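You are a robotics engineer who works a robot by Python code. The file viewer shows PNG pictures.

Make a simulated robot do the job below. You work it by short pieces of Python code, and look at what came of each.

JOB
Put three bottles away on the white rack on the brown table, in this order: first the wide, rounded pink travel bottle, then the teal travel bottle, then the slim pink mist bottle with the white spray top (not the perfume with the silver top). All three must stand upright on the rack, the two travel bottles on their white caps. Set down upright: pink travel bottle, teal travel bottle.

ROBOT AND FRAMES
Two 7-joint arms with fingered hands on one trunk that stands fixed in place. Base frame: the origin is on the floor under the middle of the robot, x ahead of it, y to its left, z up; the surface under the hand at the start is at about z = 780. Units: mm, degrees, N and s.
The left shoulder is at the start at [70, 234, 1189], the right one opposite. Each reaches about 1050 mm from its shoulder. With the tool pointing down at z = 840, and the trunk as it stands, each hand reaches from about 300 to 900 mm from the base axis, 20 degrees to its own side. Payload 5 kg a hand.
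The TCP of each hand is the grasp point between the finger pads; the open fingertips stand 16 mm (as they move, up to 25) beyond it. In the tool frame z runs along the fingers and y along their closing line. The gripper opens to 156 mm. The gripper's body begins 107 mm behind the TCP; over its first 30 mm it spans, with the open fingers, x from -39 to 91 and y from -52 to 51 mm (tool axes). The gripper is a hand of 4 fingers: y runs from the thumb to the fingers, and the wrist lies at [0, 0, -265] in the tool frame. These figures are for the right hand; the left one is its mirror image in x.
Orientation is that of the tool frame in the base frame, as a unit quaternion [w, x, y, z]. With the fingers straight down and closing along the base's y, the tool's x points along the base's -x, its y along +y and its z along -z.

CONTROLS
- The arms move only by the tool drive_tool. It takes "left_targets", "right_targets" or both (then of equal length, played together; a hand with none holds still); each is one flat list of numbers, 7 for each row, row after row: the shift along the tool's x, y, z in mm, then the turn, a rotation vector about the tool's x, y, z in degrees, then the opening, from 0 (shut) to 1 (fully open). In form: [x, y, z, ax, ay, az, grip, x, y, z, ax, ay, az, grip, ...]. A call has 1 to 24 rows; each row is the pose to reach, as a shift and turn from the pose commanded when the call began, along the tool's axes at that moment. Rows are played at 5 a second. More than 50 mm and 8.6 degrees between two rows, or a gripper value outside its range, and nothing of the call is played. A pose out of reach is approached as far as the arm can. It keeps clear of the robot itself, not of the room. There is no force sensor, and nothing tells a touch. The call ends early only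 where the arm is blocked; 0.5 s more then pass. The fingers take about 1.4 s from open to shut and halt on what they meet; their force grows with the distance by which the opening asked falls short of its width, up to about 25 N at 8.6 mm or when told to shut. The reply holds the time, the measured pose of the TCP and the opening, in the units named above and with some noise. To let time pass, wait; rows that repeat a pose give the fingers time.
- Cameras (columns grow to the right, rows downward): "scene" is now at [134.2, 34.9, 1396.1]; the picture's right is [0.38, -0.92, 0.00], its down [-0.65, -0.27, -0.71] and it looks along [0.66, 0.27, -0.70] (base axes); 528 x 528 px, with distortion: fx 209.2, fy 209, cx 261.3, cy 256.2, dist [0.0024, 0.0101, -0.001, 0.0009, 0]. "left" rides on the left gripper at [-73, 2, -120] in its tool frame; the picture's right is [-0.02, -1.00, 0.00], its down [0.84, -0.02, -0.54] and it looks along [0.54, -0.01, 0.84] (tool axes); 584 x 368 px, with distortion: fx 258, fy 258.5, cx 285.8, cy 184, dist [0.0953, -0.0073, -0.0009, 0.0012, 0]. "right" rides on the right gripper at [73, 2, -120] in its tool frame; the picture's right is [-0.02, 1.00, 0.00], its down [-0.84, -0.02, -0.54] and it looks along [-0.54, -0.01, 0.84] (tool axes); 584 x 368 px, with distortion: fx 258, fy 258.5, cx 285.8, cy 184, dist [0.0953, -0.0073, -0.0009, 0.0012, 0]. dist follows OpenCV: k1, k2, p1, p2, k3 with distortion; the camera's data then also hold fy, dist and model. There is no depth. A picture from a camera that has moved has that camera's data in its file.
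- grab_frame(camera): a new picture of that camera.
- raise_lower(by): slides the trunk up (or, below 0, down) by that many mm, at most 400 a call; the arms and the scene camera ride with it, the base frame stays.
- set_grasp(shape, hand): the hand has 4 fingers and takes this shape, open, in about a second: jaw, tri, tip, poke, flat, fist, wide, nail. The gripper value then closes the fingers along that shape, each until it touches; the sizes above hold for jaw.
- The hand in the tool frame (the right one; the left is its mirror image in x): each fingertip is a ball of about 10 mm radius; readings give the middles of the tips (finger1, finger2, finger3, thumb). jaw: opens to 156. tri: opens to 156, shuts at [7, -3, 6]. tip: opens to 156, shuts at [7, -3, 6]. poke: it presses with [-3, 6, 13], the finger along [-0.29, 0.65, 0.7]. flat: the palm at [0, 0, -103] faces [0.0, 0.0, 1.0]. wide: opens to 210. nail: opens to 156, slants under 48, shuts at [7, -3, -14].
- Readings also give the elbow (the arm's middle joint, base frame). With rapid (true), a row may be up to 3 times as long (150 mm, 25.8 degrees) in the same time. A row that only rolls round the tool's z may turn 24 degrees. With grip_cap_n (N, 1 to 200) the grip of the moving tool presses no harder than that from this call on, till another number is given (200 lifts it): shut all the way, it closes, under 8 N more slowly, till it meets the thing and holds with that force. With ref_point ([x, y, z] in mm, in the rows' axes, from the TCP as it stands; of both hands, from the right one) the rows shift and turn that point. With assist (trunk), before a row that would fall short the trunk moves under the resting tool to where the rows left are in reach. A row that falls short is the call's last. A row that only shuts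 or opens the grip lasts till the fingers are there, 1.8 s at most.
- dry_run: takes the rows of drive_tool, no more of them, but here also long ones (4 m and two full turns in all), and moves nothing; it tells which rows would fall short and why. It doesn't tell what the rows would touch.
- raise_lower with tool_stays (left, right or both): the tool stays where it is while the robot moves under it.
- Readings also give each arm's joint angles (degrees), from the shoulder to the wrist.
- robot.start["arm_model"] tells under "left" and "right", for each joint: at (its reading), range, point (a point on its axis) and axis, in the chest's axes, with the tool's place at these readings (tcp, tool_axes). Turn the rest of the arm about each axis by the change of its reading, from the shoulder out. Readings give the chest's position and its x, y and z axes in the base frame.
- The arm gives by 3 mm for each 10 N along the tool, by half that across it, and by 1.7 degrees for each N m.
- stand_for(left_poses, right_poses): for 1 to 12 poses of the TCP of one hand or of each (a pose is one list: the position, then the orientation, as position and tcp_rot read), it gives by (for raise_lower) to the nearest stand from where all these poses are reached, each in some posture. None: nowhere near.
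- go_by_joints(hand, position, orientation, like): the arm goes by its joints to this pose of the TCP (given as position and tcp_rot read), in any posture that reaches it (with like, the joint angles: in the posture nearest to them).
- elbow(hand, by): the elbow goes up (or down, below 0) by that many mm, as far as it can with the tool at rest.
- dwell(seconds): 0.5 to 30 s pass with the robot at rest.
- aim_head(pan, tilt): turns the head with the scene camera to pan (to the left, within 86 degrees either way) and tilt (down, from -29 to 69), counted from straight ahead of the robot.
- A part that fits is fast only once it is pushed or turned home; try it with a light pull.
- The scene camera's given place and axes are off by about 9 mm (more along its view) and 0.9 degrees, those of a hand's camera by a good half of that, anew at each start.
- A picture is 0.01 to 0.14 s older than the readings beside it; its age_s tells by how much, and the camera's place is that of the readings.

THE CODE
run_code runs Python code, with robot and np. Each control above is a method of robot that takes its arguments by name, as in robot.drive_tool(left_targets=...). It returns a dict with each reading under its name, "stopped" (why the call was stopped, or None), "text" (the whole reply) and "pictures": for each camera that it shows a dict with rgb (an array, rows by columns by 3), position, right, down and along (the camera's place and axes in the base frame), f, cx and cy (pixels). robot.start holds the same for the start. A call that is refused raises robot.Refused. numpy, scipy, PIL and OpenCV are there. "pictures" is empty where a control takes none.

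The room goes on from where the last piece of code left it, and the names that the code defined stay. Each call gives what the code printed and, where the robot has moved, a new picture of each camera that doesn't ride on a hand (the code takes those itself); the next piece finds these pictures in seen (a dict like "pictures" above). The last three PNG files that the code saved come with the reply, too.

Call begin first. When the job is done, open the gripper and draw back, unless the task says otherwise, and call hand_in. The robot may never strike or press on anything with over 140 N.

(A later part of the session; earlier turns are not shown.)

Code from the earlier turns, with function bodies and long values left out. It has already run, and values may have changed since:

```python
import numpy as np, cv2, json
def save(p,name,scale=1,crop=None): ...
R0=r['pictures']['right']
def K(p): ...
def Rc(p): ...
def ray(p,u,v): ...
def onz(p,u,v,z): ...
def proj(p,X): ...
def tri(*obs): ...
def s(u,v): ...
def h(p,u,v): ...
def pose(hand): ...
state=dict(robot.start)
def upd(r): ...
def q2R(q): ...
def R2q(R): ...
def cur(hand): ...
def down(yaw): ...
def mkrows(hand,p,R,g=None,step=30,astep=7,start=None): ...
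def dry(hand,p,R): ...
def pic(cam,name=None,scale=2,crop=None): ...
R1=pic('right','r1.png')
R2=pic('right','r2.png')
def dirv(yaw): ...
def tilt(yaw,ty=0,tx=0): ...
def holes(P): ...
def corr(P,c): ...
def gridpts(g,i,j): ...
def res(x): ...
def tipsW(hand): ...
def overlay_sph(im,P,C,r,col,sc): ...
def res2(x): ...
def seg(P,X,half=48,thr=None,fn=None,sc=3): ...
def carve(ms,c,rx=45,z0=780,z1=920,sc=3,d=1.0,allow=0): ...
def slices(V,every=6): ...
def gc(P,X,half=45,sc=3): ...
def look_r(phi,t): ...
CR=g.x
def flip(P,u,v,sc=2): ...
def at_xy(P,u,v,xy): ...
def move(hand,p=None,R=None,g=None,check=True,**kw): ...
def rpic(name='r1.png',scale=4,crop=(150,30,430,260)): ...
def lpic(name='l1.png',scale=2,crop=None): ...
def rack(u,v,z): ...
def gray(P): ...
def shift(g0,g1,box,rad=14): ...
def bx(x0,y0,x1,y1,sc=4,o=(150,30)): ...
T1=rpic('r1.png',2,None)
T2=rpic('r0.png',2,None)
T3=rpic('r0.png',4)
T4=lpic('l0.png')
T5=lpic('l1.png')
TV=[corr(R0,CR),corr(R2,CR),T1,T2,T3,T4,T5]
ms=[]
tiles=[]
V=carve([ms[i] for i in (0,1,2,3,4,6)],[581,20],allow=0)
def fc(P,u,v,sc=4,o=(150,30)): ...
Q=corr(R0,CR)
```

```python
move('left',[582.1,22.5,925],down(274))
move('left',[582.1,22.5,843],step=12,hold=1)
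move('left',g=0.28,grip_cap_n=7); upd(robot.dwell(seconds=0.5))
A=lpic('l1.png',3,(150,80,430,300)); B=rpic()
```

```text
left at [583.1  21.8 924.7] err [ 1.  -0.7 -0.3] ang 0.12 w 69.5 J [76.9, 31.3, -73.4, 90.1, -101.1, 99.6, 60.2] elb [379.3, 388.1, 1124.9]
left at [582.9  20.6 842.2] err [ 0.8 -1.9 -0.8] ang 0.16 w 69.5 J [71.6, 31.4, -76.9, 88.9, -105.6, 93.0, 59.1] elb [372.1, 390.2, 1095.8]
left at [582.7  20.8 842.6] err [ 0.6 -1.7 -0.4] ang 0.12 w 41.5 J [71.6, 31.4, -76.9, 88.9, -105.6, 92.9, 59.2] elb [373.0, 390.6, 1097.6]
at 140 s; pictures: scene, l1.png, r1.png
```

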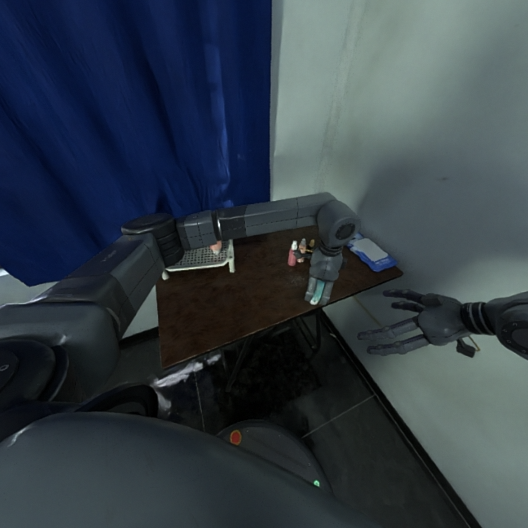

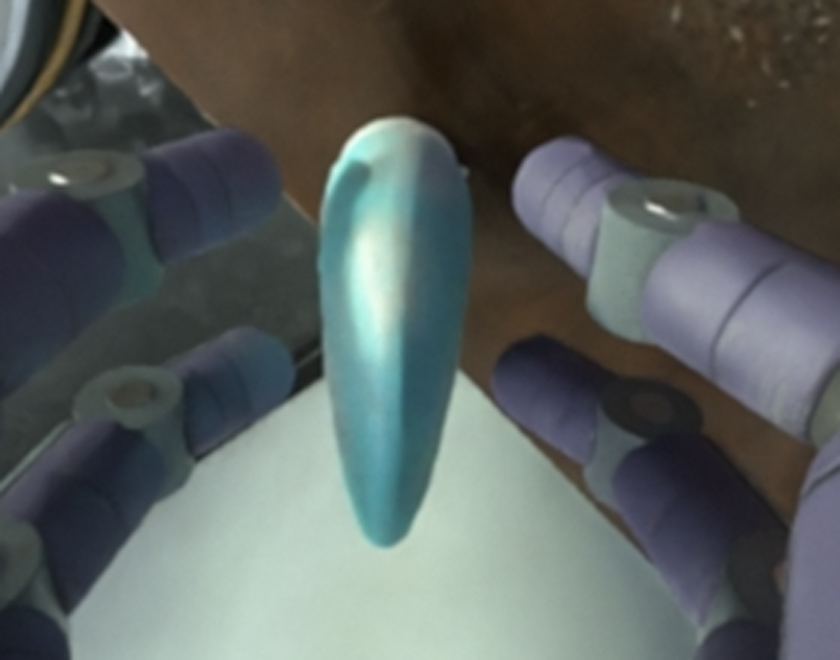

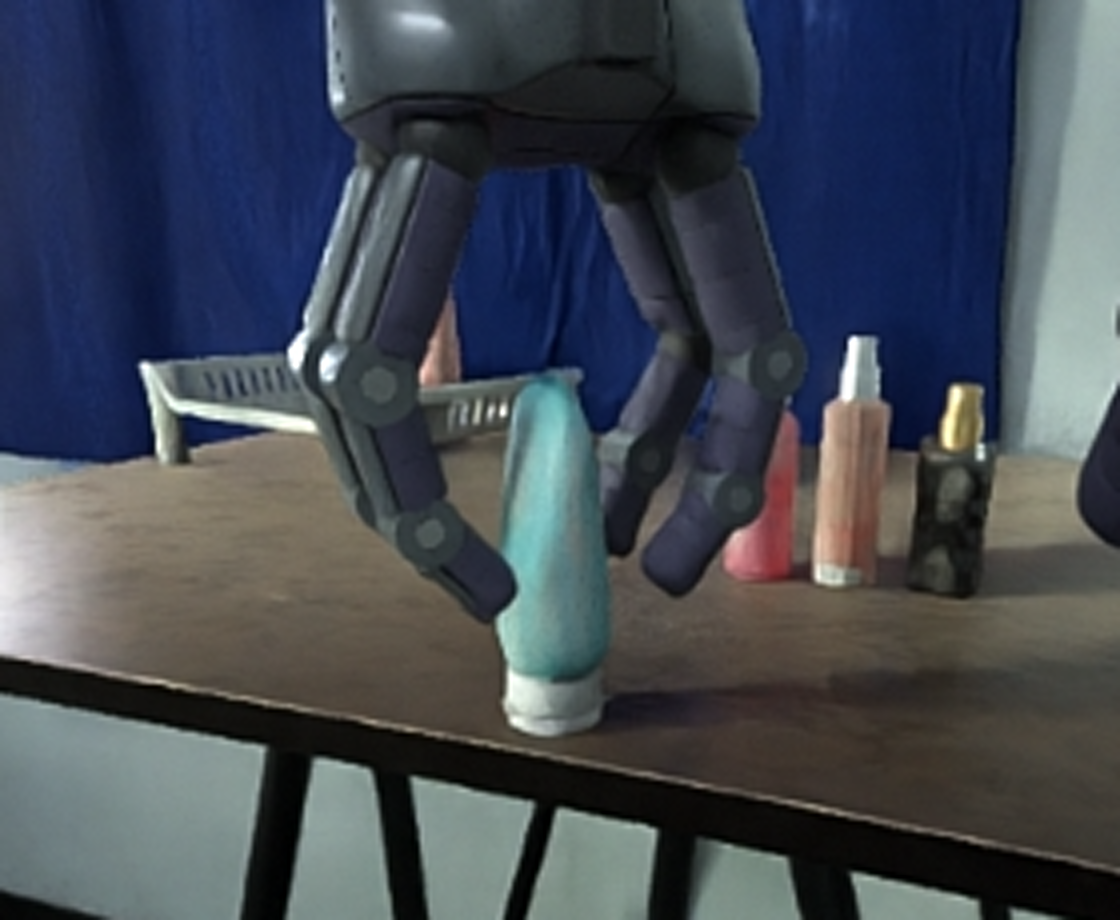

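```python
move('left',g=0.0,hold=3,grip_cap_n=7); upd(robot.dwell(seconds=1))
print(state['left_grip_width'],state['left_fingertips'])
A=lpic('l0.png',3,(150,80,430,300))
if 10<state['left_grip_width']<20:
    move('left',[582.1,22.5,865],step=6,hold=1); upd(robot.dwell(seconds=0.5))
    print(state['left_grip_width'],state['left_fingertips'])
A=lpic('l1.png',3,(150,80,430,300)); B=rpic()
```

```text
left at [582.7  20.8 842.4] err [ 0.6 -1.7 -0.6] ang 0.12 w 14.3 J [71.6, 31.4, -76.9, 88.9, -105.6, 92.9, 59.2] elb [373.0, 390.6, 1097.6]
13.9 [[-21.1, 16.7, 7.0], [21.6, 16.8, 6.0], [22.5, -15.4, 6.7], [-23.2, -17.1, 5.8]]
left at [582.9  21.6 863.5] err [ 0.8 -0.9 -1.5] ang 0.12 w 15.4 J [73.0, 31.5, -75.9, 89.5, -104.4, 94.8, 59.5] elb [377.1, 390.5, 1100.5]
15.3 [[-22.0, 16.0, 6.7], [21.6, 16.8, 6.0], [22.5, -15.4, 6.7], [-23.5, -16.3, 5.5]]
at 145 s; pictures: scene, l0.png, l1.png, r1.png
```

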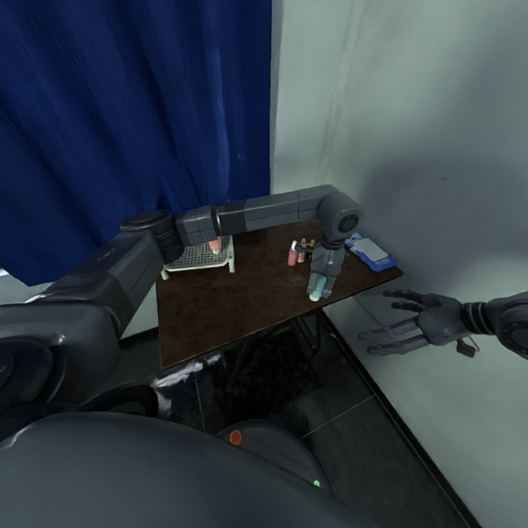

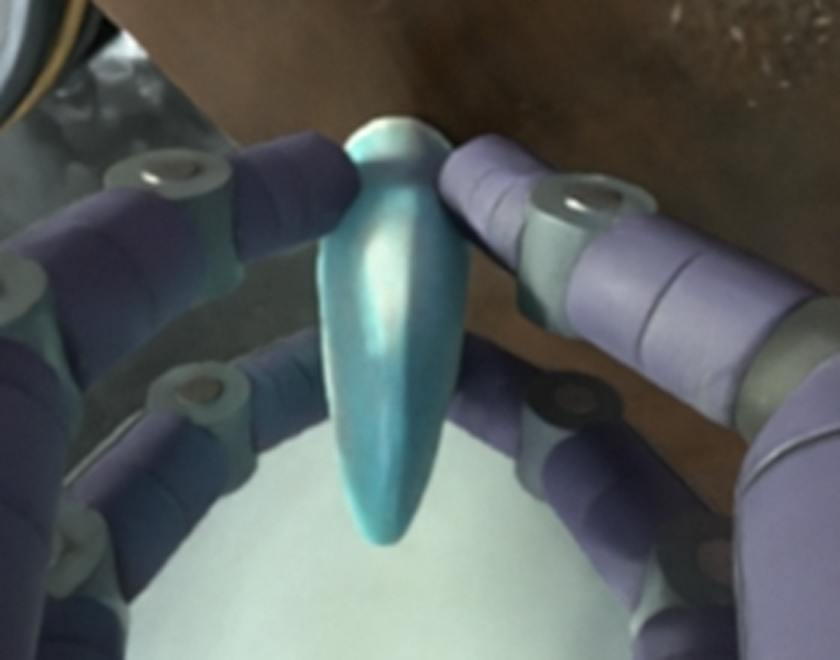

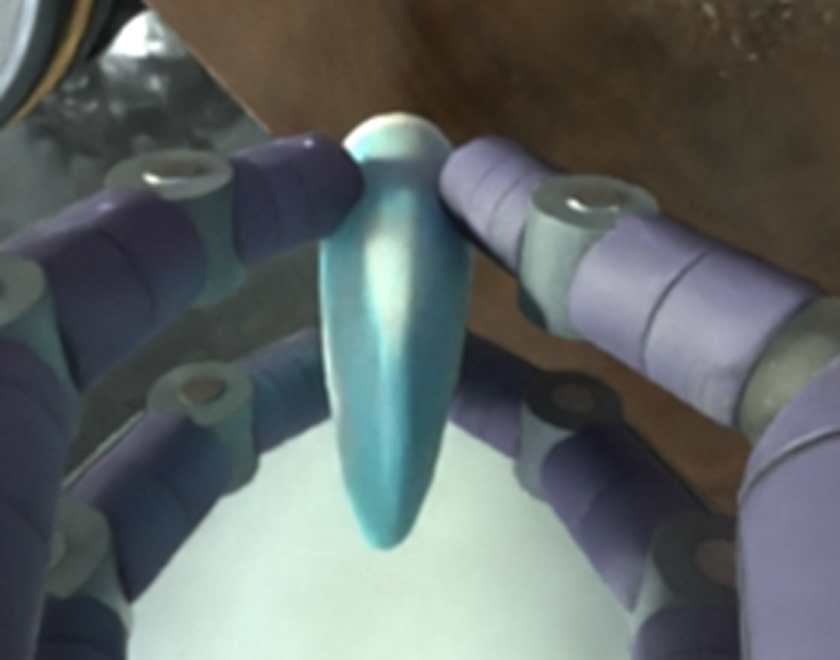

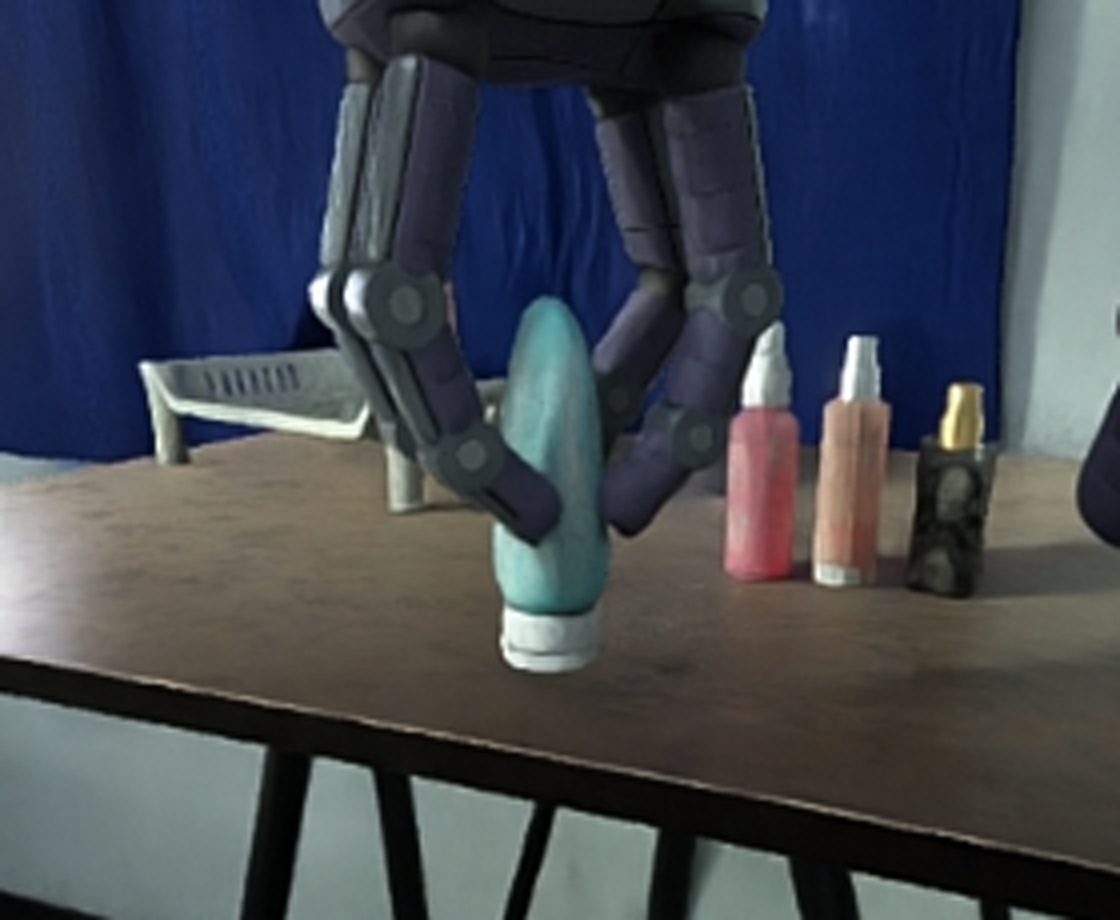

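```python
move('left',[582.1,22.5,930],step=15)
move('left',[560,200,1030],down(285),step=18)
move('left',[540,440,1030],down(301),step=18)
move('left',rack(-4,22,1030),step=15)
move('right',[560,-110,990],look_r(70,22))
move('right',[520,150,990],look_r(62,25))
move('right',[490,300,910],look_r(52,35),hold=1)
move('left',rack(-4,22,950),step=12,hold=1); upd(robot.dwell(seconds=0.5))
print(state['left_grip_width'],state['left_fingertips'])
A=lpic('l1.png',2); B=rpic()
```

```text
left at [582.8  21.4 930. ] err [ 0.7 -1.1  0. ] ang 0.12 w 15.3 J [77.2, 31.2, -73.1, 90.0, -101.0, 100.1, 60.1] elb [380.4, 392.0, 1125.5]
left at [ 559.4  198.6 1030.8] err [-0.6 -1.4  0.8] ang 0.33 w 14.6 J [79.3, 55.0, -64.1, 101.1, -93.1, 107.8, 59.1] elb [294.9, 505.2, 1166.6]
left at [ 540.7  439.  1029.7] err [ 0.7 -1.  -0.3] ang 0.24 w 14.5 J [73.6, 81.2, -59.3, 96.5, -90.7, 104.7, 45.6] elb [153.9, 575.9, 1187.7]
left at [ 622.4  511.1 1028.9] err [ 1.3 -0.6 -1.1] ang 0.24 w 14.5 J [76.9, 70.3, -59.4, 73.9, -99.4, 106.3, 32.0] elb [214.6, 555.7, 1184.1]
right at [ 557.6 -108.6  986.9] err [-2.4  1.4 -3.1] ang 0.17 w 156.1 J [81.4, 64.3, -75.5, 128.8, 93.6, -75.6, -95.8] elb [251.5, -535.8, 1177.7]
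right at [519.9 150.2 988. ] err [-0.1  0.2 -2. ] ang 0.38 w 156.1 J [84.6, 28.6, -83.7, 122.5, 74.3, -74.3, -57.1] elb [391.8, -375.8, 1172.7]
right at [490.8 299.3 909.8] err [ 0.8 -0.7 -0.2] ang 0.48 w 156.1 J [77.5, 8.4, -95.5, 111.9, 46.3, -67.5, -30.9] elb [415.7, -249.6, 1117.1]
left at [621.5 510.6 949.4] err [ 0.4 -1.1 -0.6] ang 0.14 w 14.7 J [71.3, 72.2, -63.3, 75.8, -97.6, 97.2, 32.7] elb [203.8, 560.3, 1167.2]
14.6 [[-22.0, 16.0, 6.7], [22.0, 16.1, 6.0], [21.7, -15.1, 7.1], [-22.1, -15.7, 6.0]]
at 163 s; pictures: scene, l1.png, r1.png
```

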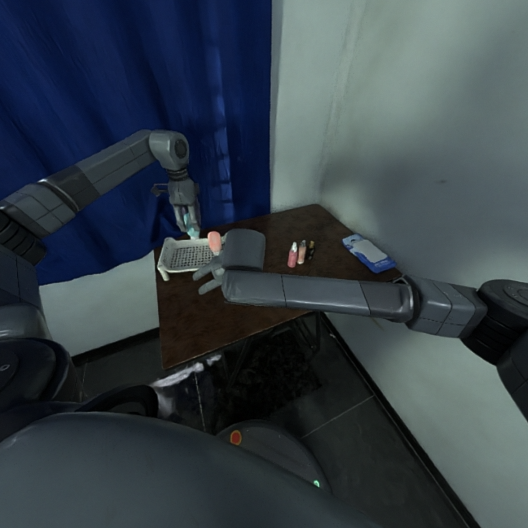

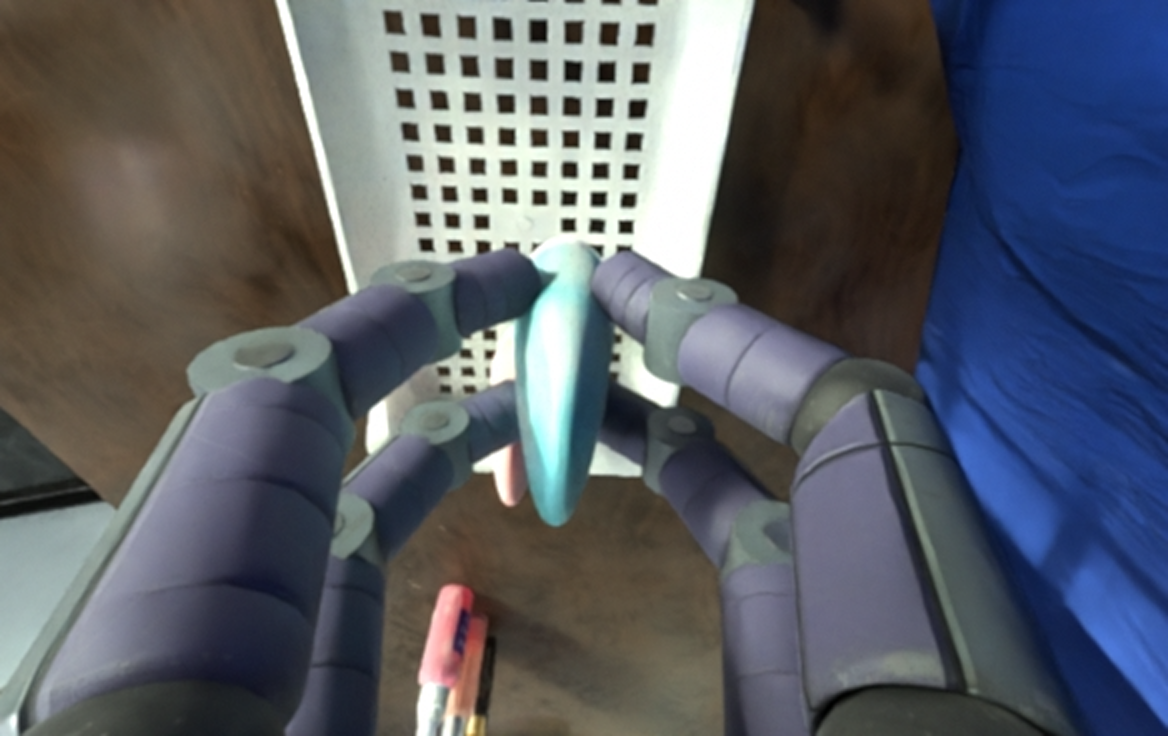

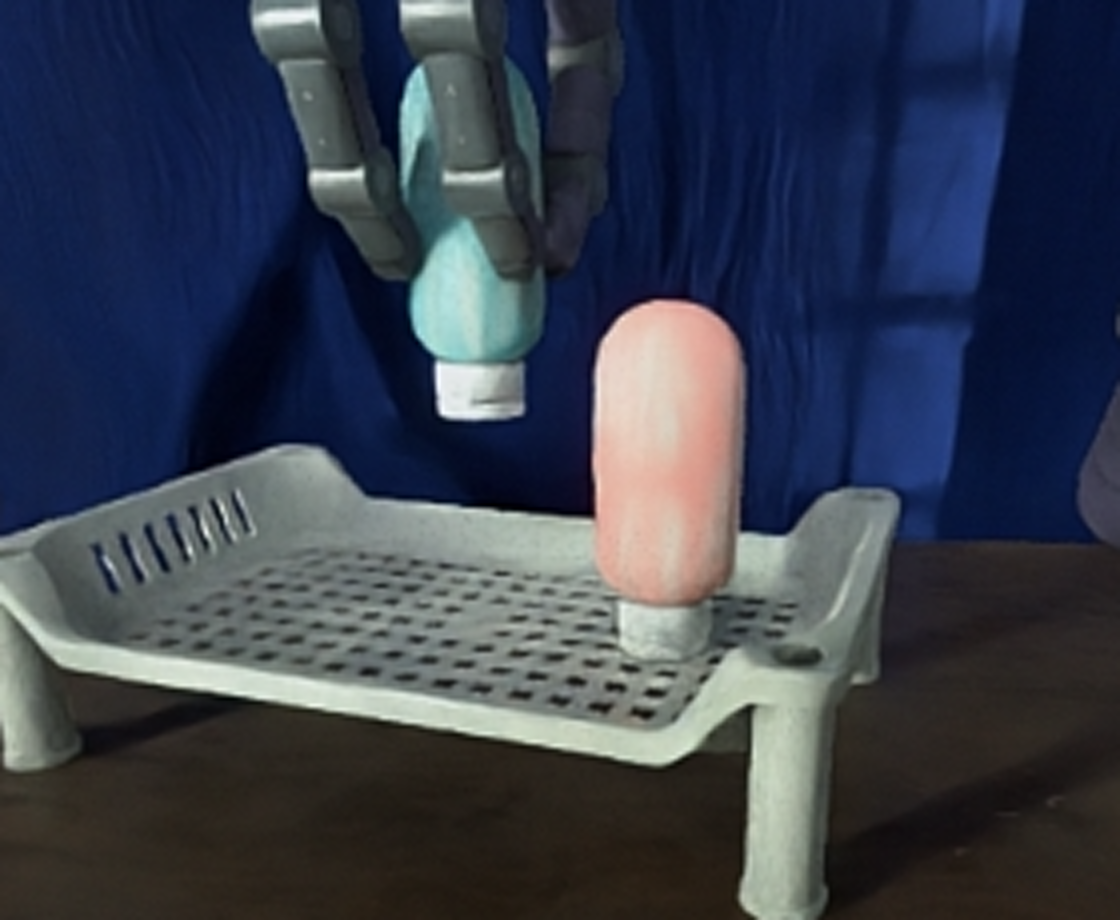

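```python
def boxat(P,X,hw,hh):
    u,v=proj(P,X)[0]; u=int(583-u); v=int(367-v); return (u-hw,v-hh,u+hw,v+hh)
move('left',rack(-4,22,888),step=8,hold=1); upd(robot.dwell(seconds=0.5)); B=rpic('r0.png'); g0=gray(B)
capb=boxat(B,rack(-4,22,888-42),13,8); finb=boxat(B,rack(-4,-25,888+50),26,12); rackb=bx(740,640,860,800)
for z in [884,881.5,880,878.7,877.5]:
    move('left',rack(-4,22,z),step=3); upd(robot.dwell(seconds=0.5)); B=rpic(); g1=gray(B)
    print(z,'cap',shift(g0,g1,capb),'finger',shift(g0,g1,finb),'rack',shift(g0,g1,rackb),state['left_grip_width'])
A=lpic('l1.png',2)
```

```text
left at [621.2 510.8 888.5] err [ 0.1 -0.9  0.5] ang 0.21 w 14.5 J [66.1, 72.3, -64.8, 75.6, -97.4, 90.5, 32.7] elb [197.2, 561.3, 1155.1]
left at [619.7 511.8 884.9] err [-1.4  0.1  0.9] ang 0.14 w 14.5 J [65.8, 72.2, -65.0, 75.5, -97.4, 90.0, 32.7] elb [199.2, 561.1, 1154.3]
884 cap (0.5, 3.12, 0.96) finger (0.38, 4.38, 0.97) rack (0.0, 0.0, 1.0) 14.5
left at [622.3 511.9 881. ] err [ 1.2  0.2 -0.5] ang 0.21 w 14.5 J [65.7, 72.1, -65.0, 75.4, -97.4, 89.9, 32.6] elb [203.2, 558.9, 1151.3]
881.5 cap (0.75, 5.12, 0.94) finger (0.75, 6.88, 0.96) rack (0.12, 0.0, 1.0) 14.5
left at [620.8 511.  880. ] err [-0.3 -0.7  0. ] ang 0.21 w 14.5 J [65.5, 72.1, -65.0, 75.4, -97.4, 89.7, 32.6] elb [199.4, 558.3, 1152.8]
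880 cap (0.75, 5.75, 0.94) finger (0.75, 7.75, 0.97) rack (0.0, 0.0, 1.0) 14.5
left at [620.9 510.6 878.5] err [-0.2 -1.1 -0.2] ang 0.14 w 14.5 J [65.4, 72.1, -65.1, 75.4, -97.4, 89.5, 32.7] elb [199.4, 558.3, 1152.8]
878.7 cap (0.75, 6.38, 0.95) finger (1.0, 9.0, 0.97) rack (0.0, 0.0, 1.0) 14.5
left at [621.  510.8 878.3] err [-0.1 -0.9  0.8] ang 0.18 w 14.5 J [65.4, 72.1, -65.1, 75.3, -97.4, 89.5, 32.6] elb [201.3, 558.7, 1148.8]
877.5 cap (0.75, 6.38, 0.96) finger (1.0, 9.38, 0.96) rack (0.12, 0.0, 1.0) 14.5
at 171 s; pictures: scene, r0.png, r1.png, l1.png
```

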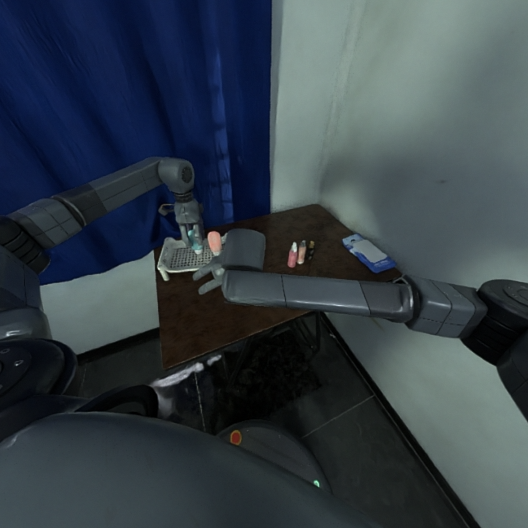

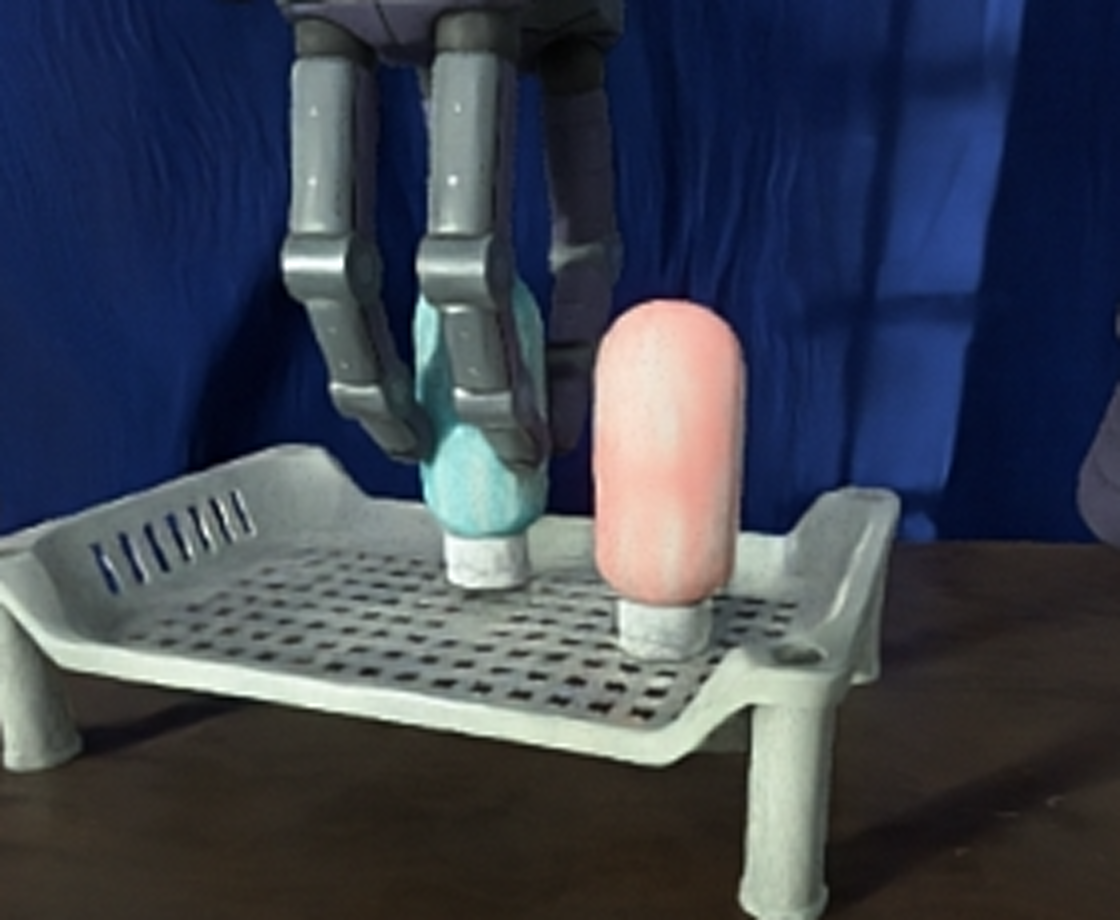

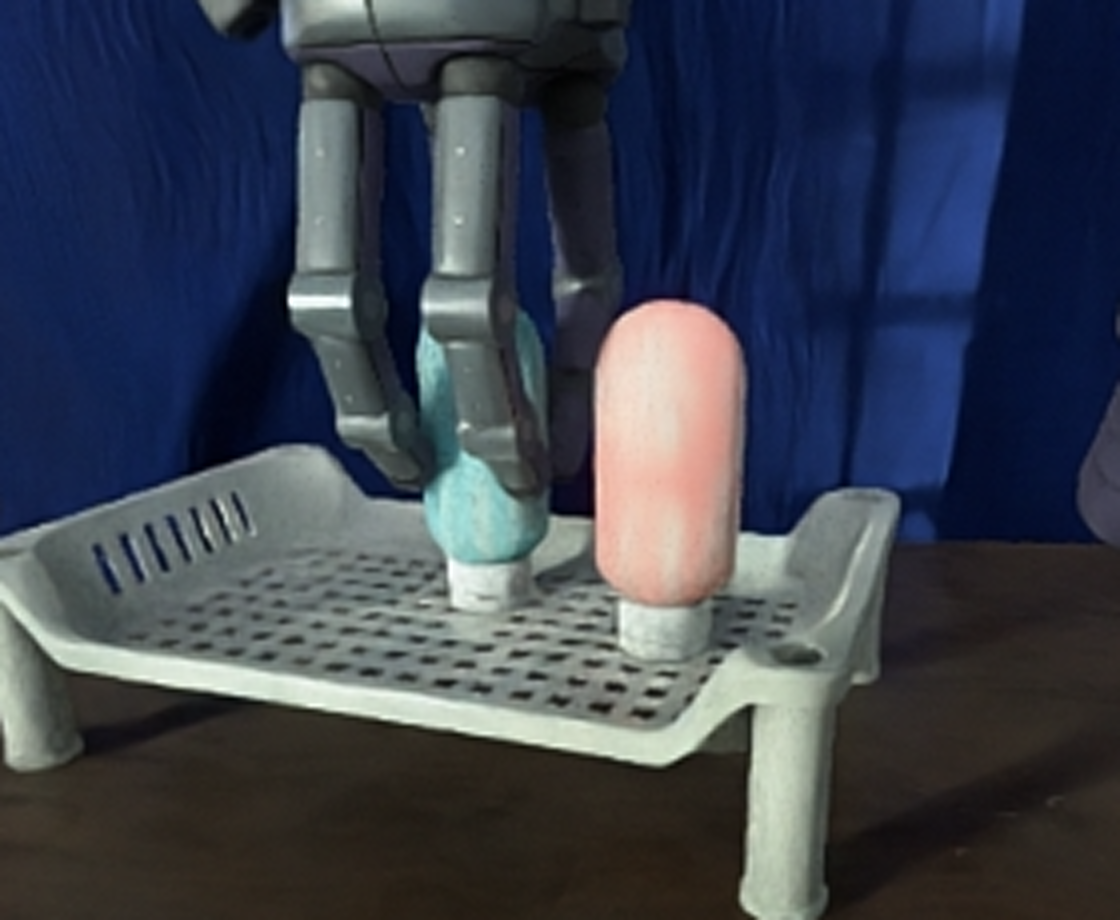

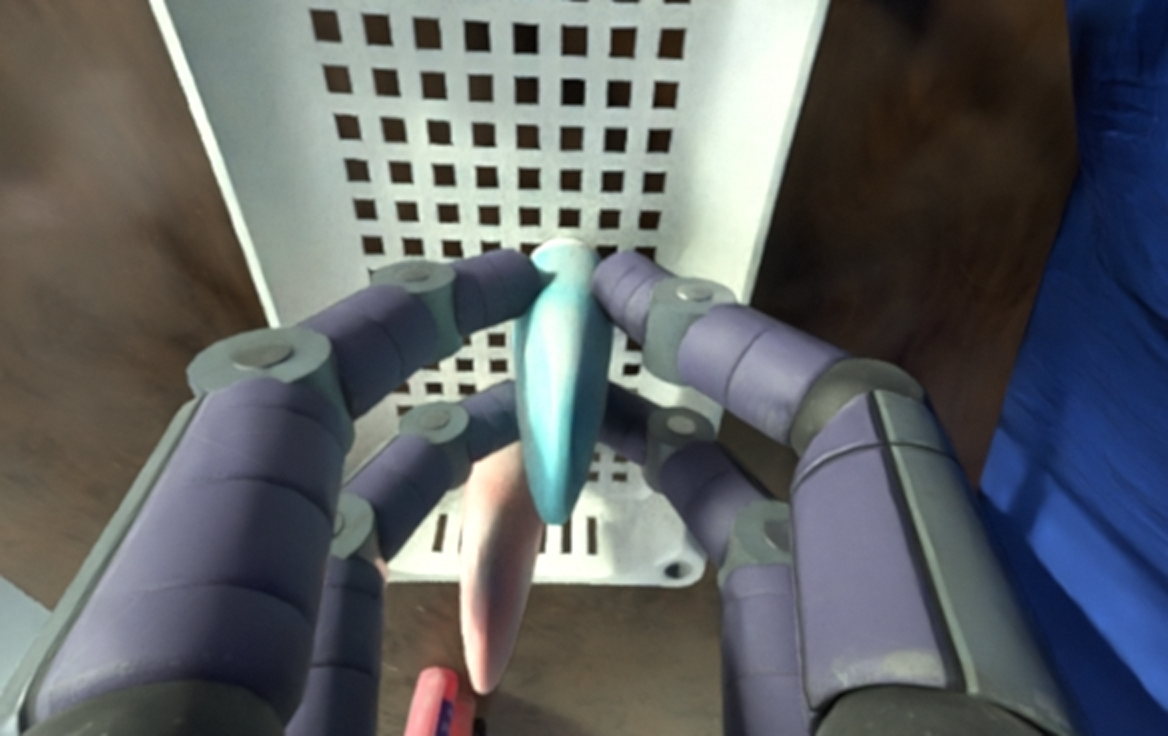

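```python
move('left',rack(-4,22,878.5))
for g in [0.12,0.16,0.22]:
    move('left',g=g)
upd(robot.dwell(seconds=1)); A=lpic('l0.png',3,(150,80,430,300))
move('left',g=0.38); upd(robot.dwell(seconds=0.5))
A=lpic('l1.png',3,(150,80,430,300)); B=rpic()
```

```text
left at [620.8 510.7 878.3] err [-0.3 -1.  -0.2] ang 0.18 w 14.5 J [65.4, 72.1, -65.0, 75.3, -97.4, 89.5, 32.6] elb [201.3, 558.7, 1148.8]
left at [621.1 510.8 878.3] err [ 0.  -0.9 -0.2] ang 0.18 w 17.7 J [65.4, 72.1, -65.0, 75.3, -97.4, 89.5, 32.6] elb [201.3, 558.7, 1148.8]
left at [620.9 511.6 877.8] err [-0.2 -0.1 -0.7] ang 0.14 w 24.6 J [65.3, 72.1, -65.1, 75.3, -97.4, 89.5, 32.6] elb [201.3, 558.7, 1148.8]
left at [621.  511.5 877.8] err [-0.1 -0.2 -0.7] ang 0.21 w 33.2 J [65.3, 72.1, -65.1, 75.3, -97.4, 89.5, 32.6] elb [201.3, 558.7, 1148.8]
left at [621.  511.6 877.8] err [-0.1 -0.1 -0.7] ang 0.21 w 57.6 J [65.3, 72.1, -65.1, 75.3, -97.4, 89.5, 32.6] elb [201.3, 558.7, 1148.8]
at 176 s; pictures: scene, l0.png, l1.png, r1.png
```

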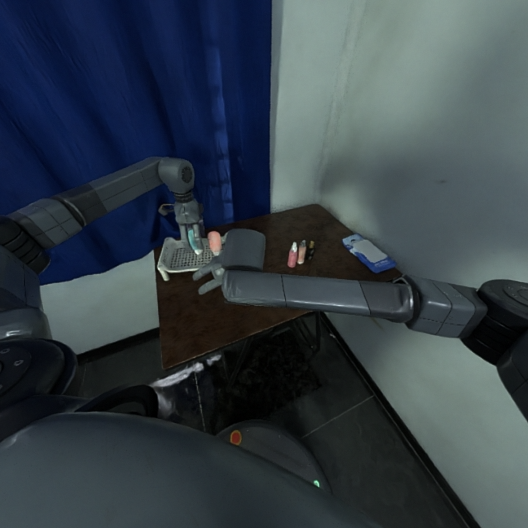

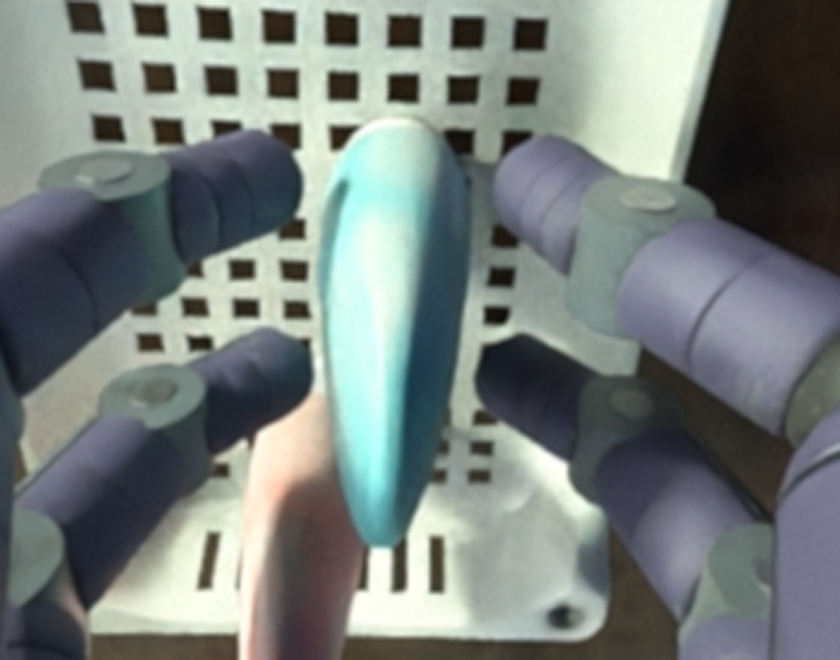

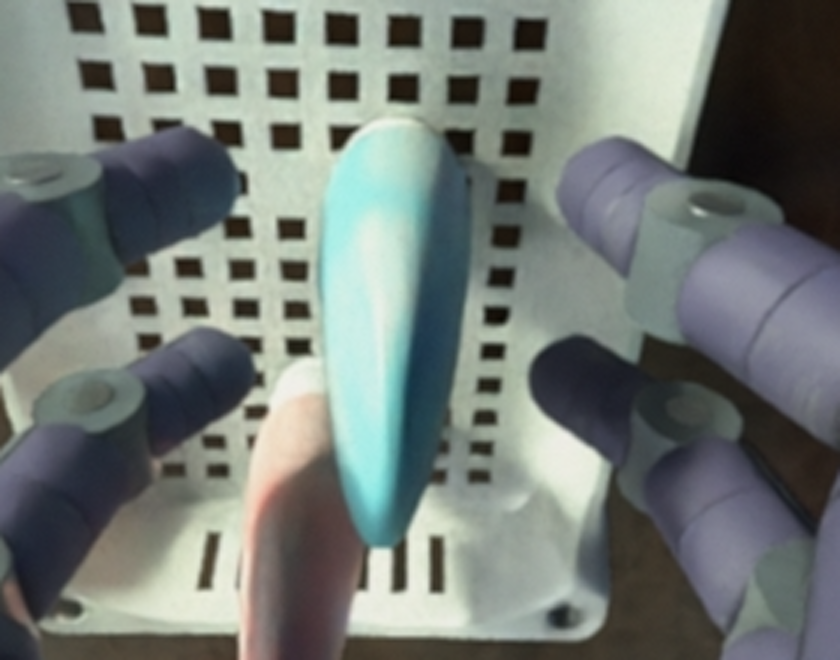

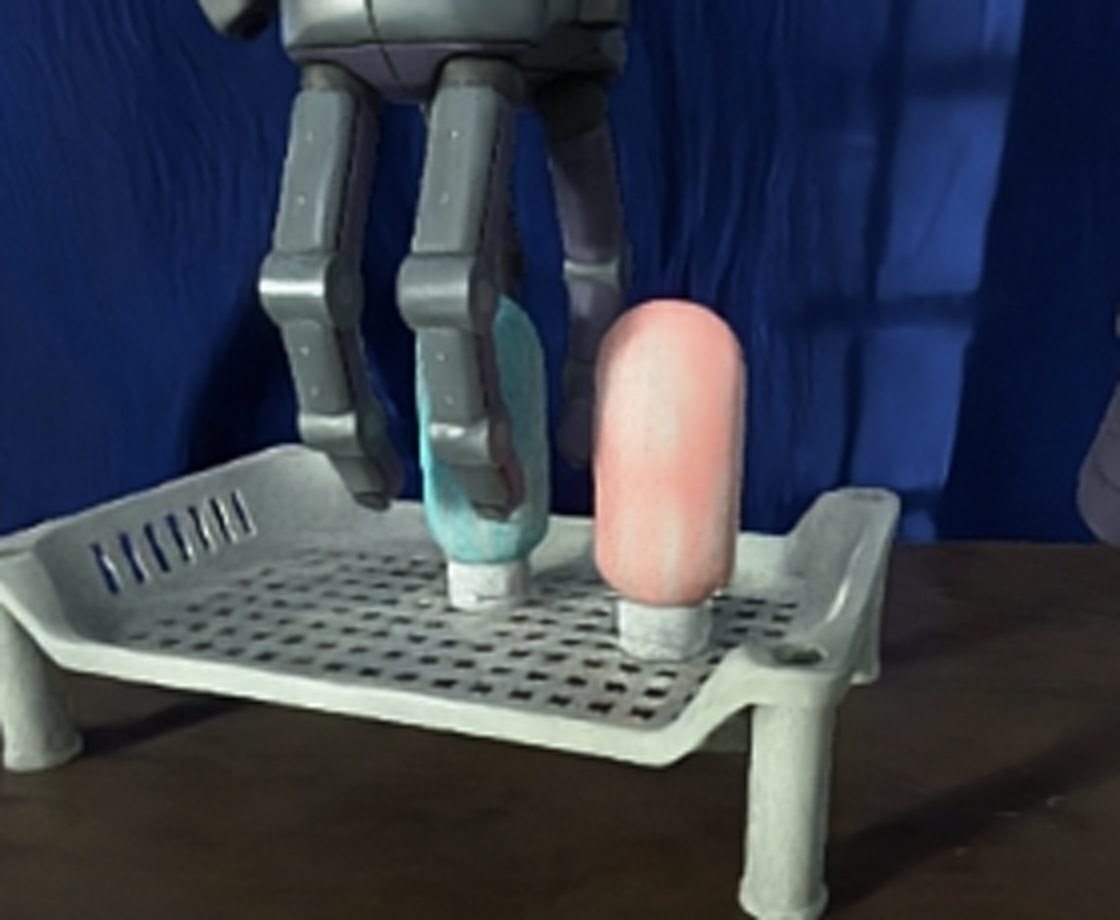

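```python
move('left',rack(-4,22,1040),step=15)
B=rpic('r0.png')
move('right',[520,150,990],look_r(58,28))
move('right',[600,0,970],look_r(50,35))
move('right',[618,8,880],look_r(50,42),hold=1); upd(robot.dwell(seconds=0.5))
M1=rpic('r1.png')
move('left',[640,260,1040],down(319))
move('left',[680,185,1000],down(319),hold=1); upd(robot.dwell(seconds=0.5))
M2=lpic('l1.png')
```

```text
left at [ 621.4  511.4 1040.4] err [ 0.3 -0.3  0.4] ang 0.18 w 57.7 J [77.9, 69.8, -58.7, 73.5, -99.9, 107.8, 32.0] elb [219.5, 555.0, 1180.6]
right at [519.7 151.3 988.8] err [-0.3  1.3 -1.2] ang 0.55 w 156.1 J [84.2, 30.1, -85.3, 124.9, 69.6, -71.8, -50.9] elb [388.3, -383.8, 1172.0]
right at [599.    0.8 967.6] err [-1.   0.8 -2.4] ang 0.36 w 156.1 J [78.8, 54.3, -84.2, 129.7, 66.8, -59.9, -60.7] elb [292.5, -498.3, 1156.6]
right at [616.5   7.8 876.6] err [-1.5 -0.2 -3.4] ang 0.38 w 156.1 J [67.7, 54.2, -90.2, 125.2, 47.2, -44.9, -57.3] elb [284.6, -499.8, 1115.5]
left at [ 639.2  259.7 1039.6] err [-0.8 -0.3 -0.4] ang 0.27 w 57.7 J [81.3, 52.1, -64.3, 84.6, -97.4, 108.0, 79.0] elb [310.6, 495.3, 1176.4]
left at [681.3 184.8 999. ] err [ 1.3 -0.2 -1. ] ang 0.25 w 57.7 J [80.6, 40.5, -67.1, 76.3, -101.2, 104.4, 81.8] elb [355.3, 440.7, 1168.6]
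at 188 s; pictures: scene, r0.png, r1.png, l1.png
```

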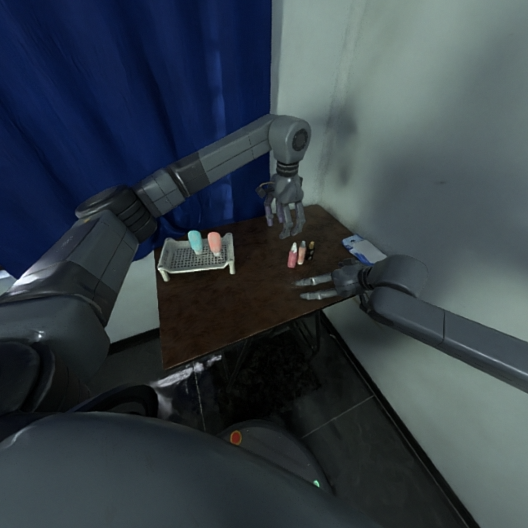

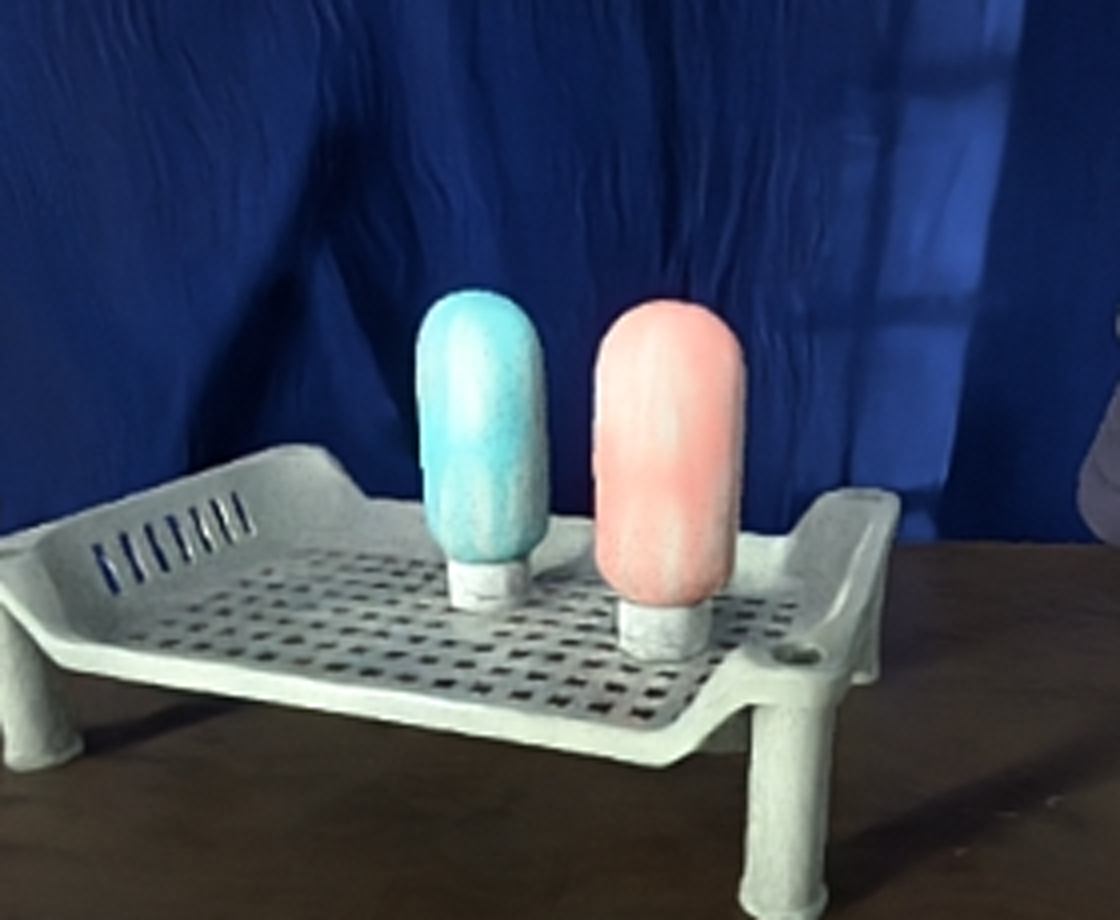

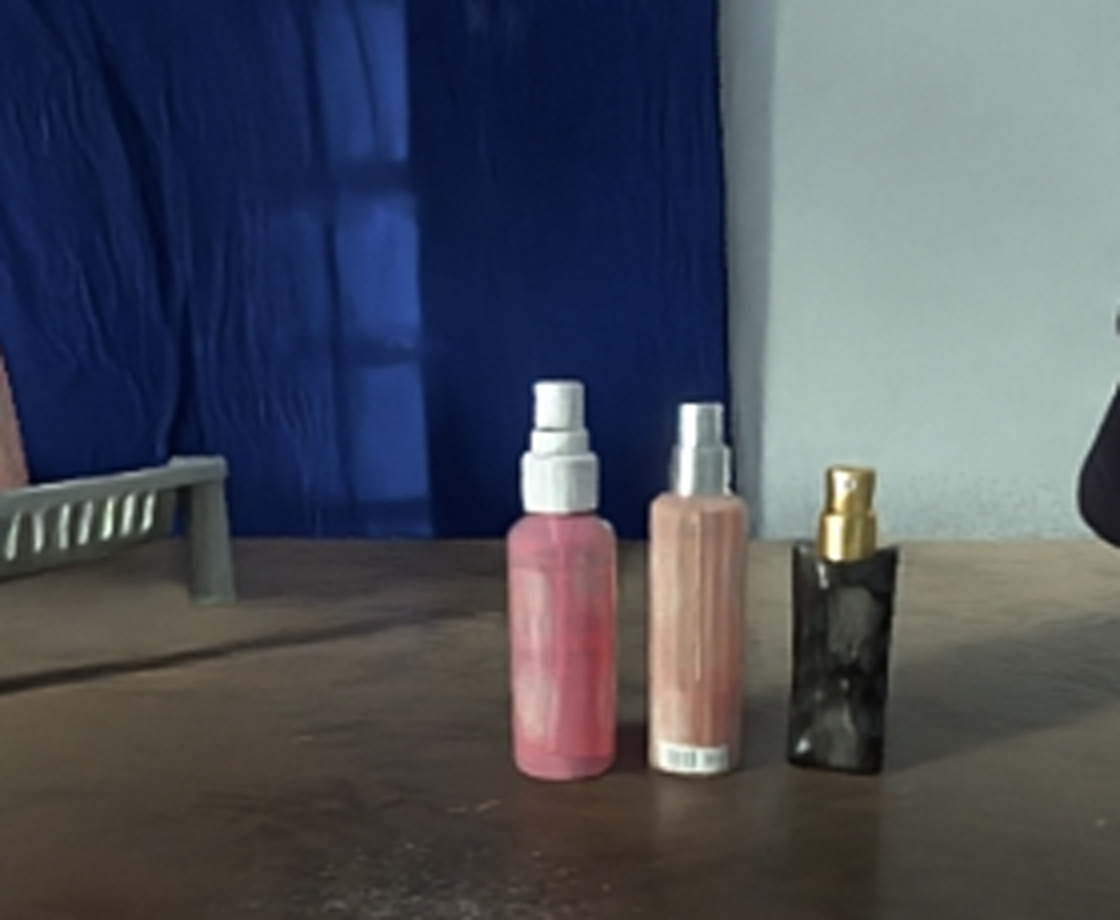

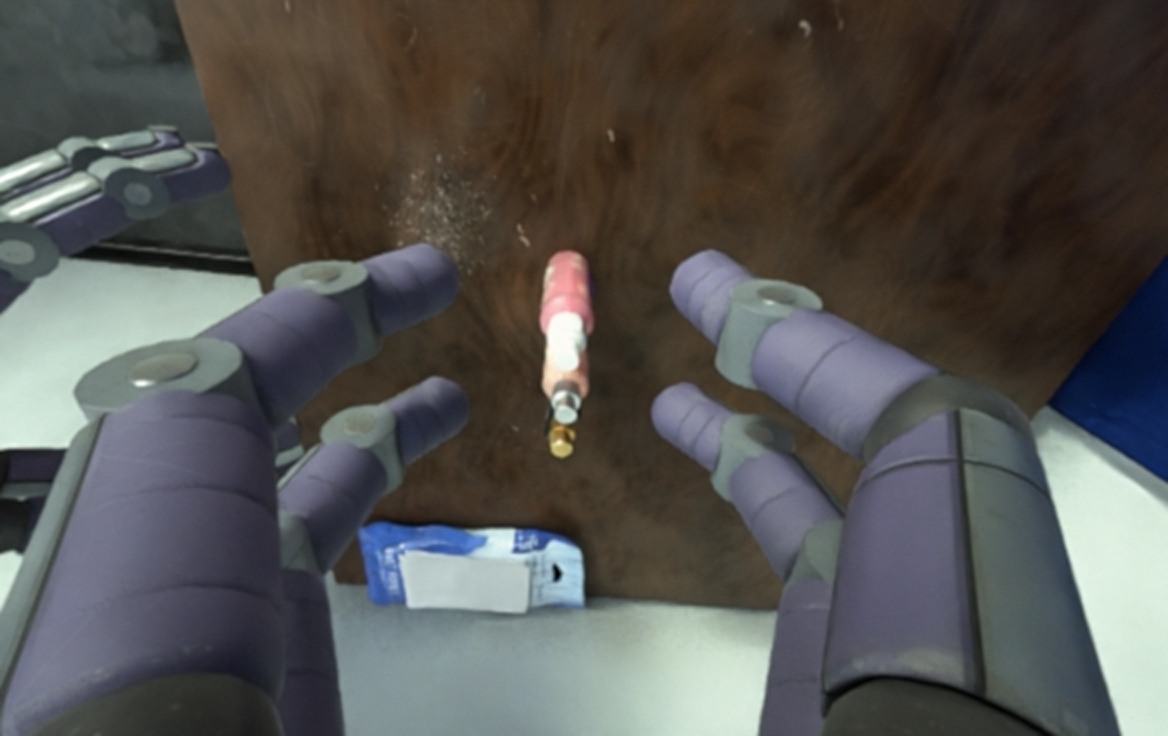

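```python
X,e=tri(h(M2,567,357),fc(M1,559,383),h(T4,941,160),fc(T3,769,323),h(corr(R1,CR),672,364)); print(X,e)
mist=X[:2]
for n,uv in dict(L=(507,545),R=(616,545),Lb=(513,755),Rb=(612,755),shoulder=(560,520),collarL=(523,485),collarR=(599,485),top=(559,381)).items(): print(n,at_xy(*fc(M1,*uv),mist))
print('base',at_xy(*fc(M1,563,780),mist-15*dirv(50)[:2]))
print('perf L',at_xy(*fc(M1,650,540),[760.6,114.7]),at_xy(*fc(M1,747,540),[760.6,114.7]))
print('left view',onz(*h(M2,540,320),852),onz(*h(M2,594,320),852))
```

```text
[729.5 143.  897.2] [2.4, 2.0, 1.0, 1.8, 0.3]
L [718.186 151.497 850.946]
R [742.907 130.481 850.645]
Lb [718.351 151.385 784.203]
Rb [742.068 131.358 783.669]
shoulder [730.818 141.898 858.158]
collarL [722.402 148.522 868.647]
collarR [739.392 134.064 868.48 ]
top [731.029 141.719 898.129]
base [721.127 130.449 781.766]
perf L [751.003 124.28  851.957] [770.219 103.099 852.341]
left view [719.164 130.549 852.   ] [739.644 155.382 852.   ]
at 188 s; pictures: none, as the robot has not moved
```

```python
mist=np.array([730.0,142.3,0]); tcp=mist-22*dirv(319)
move('left',tcp+[0,0,990],down(319),g=0.38)
move('left',tcp+[0,0,925],step=12,hold=1); upd(robot.dwell(seconds=0.5))
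A=lpic('l1.png',3,(150,80,430,300)); B=rpic()
```

```text
left at [714.9 156.  989.6] err [ 1.5 -0.7 -0.4] ang 0.16 w 57.7 J [81.8, 33.2, -68.3, 67.2, -103.1, 103.0, 79.9] elb [379.2, 400.7, 1168.1]
left at [714.3 155.7 923.8] err [ 0.9 -1.  -1.2] ang 0.2 w 57.7 J [77.0, 34.1, -69.9, 68.3, -104.7, 97.5, 80.1] elb [373.7, 403.6, 1142.8]
at 191 s; pictures: scene, l1.png, r1.png
```

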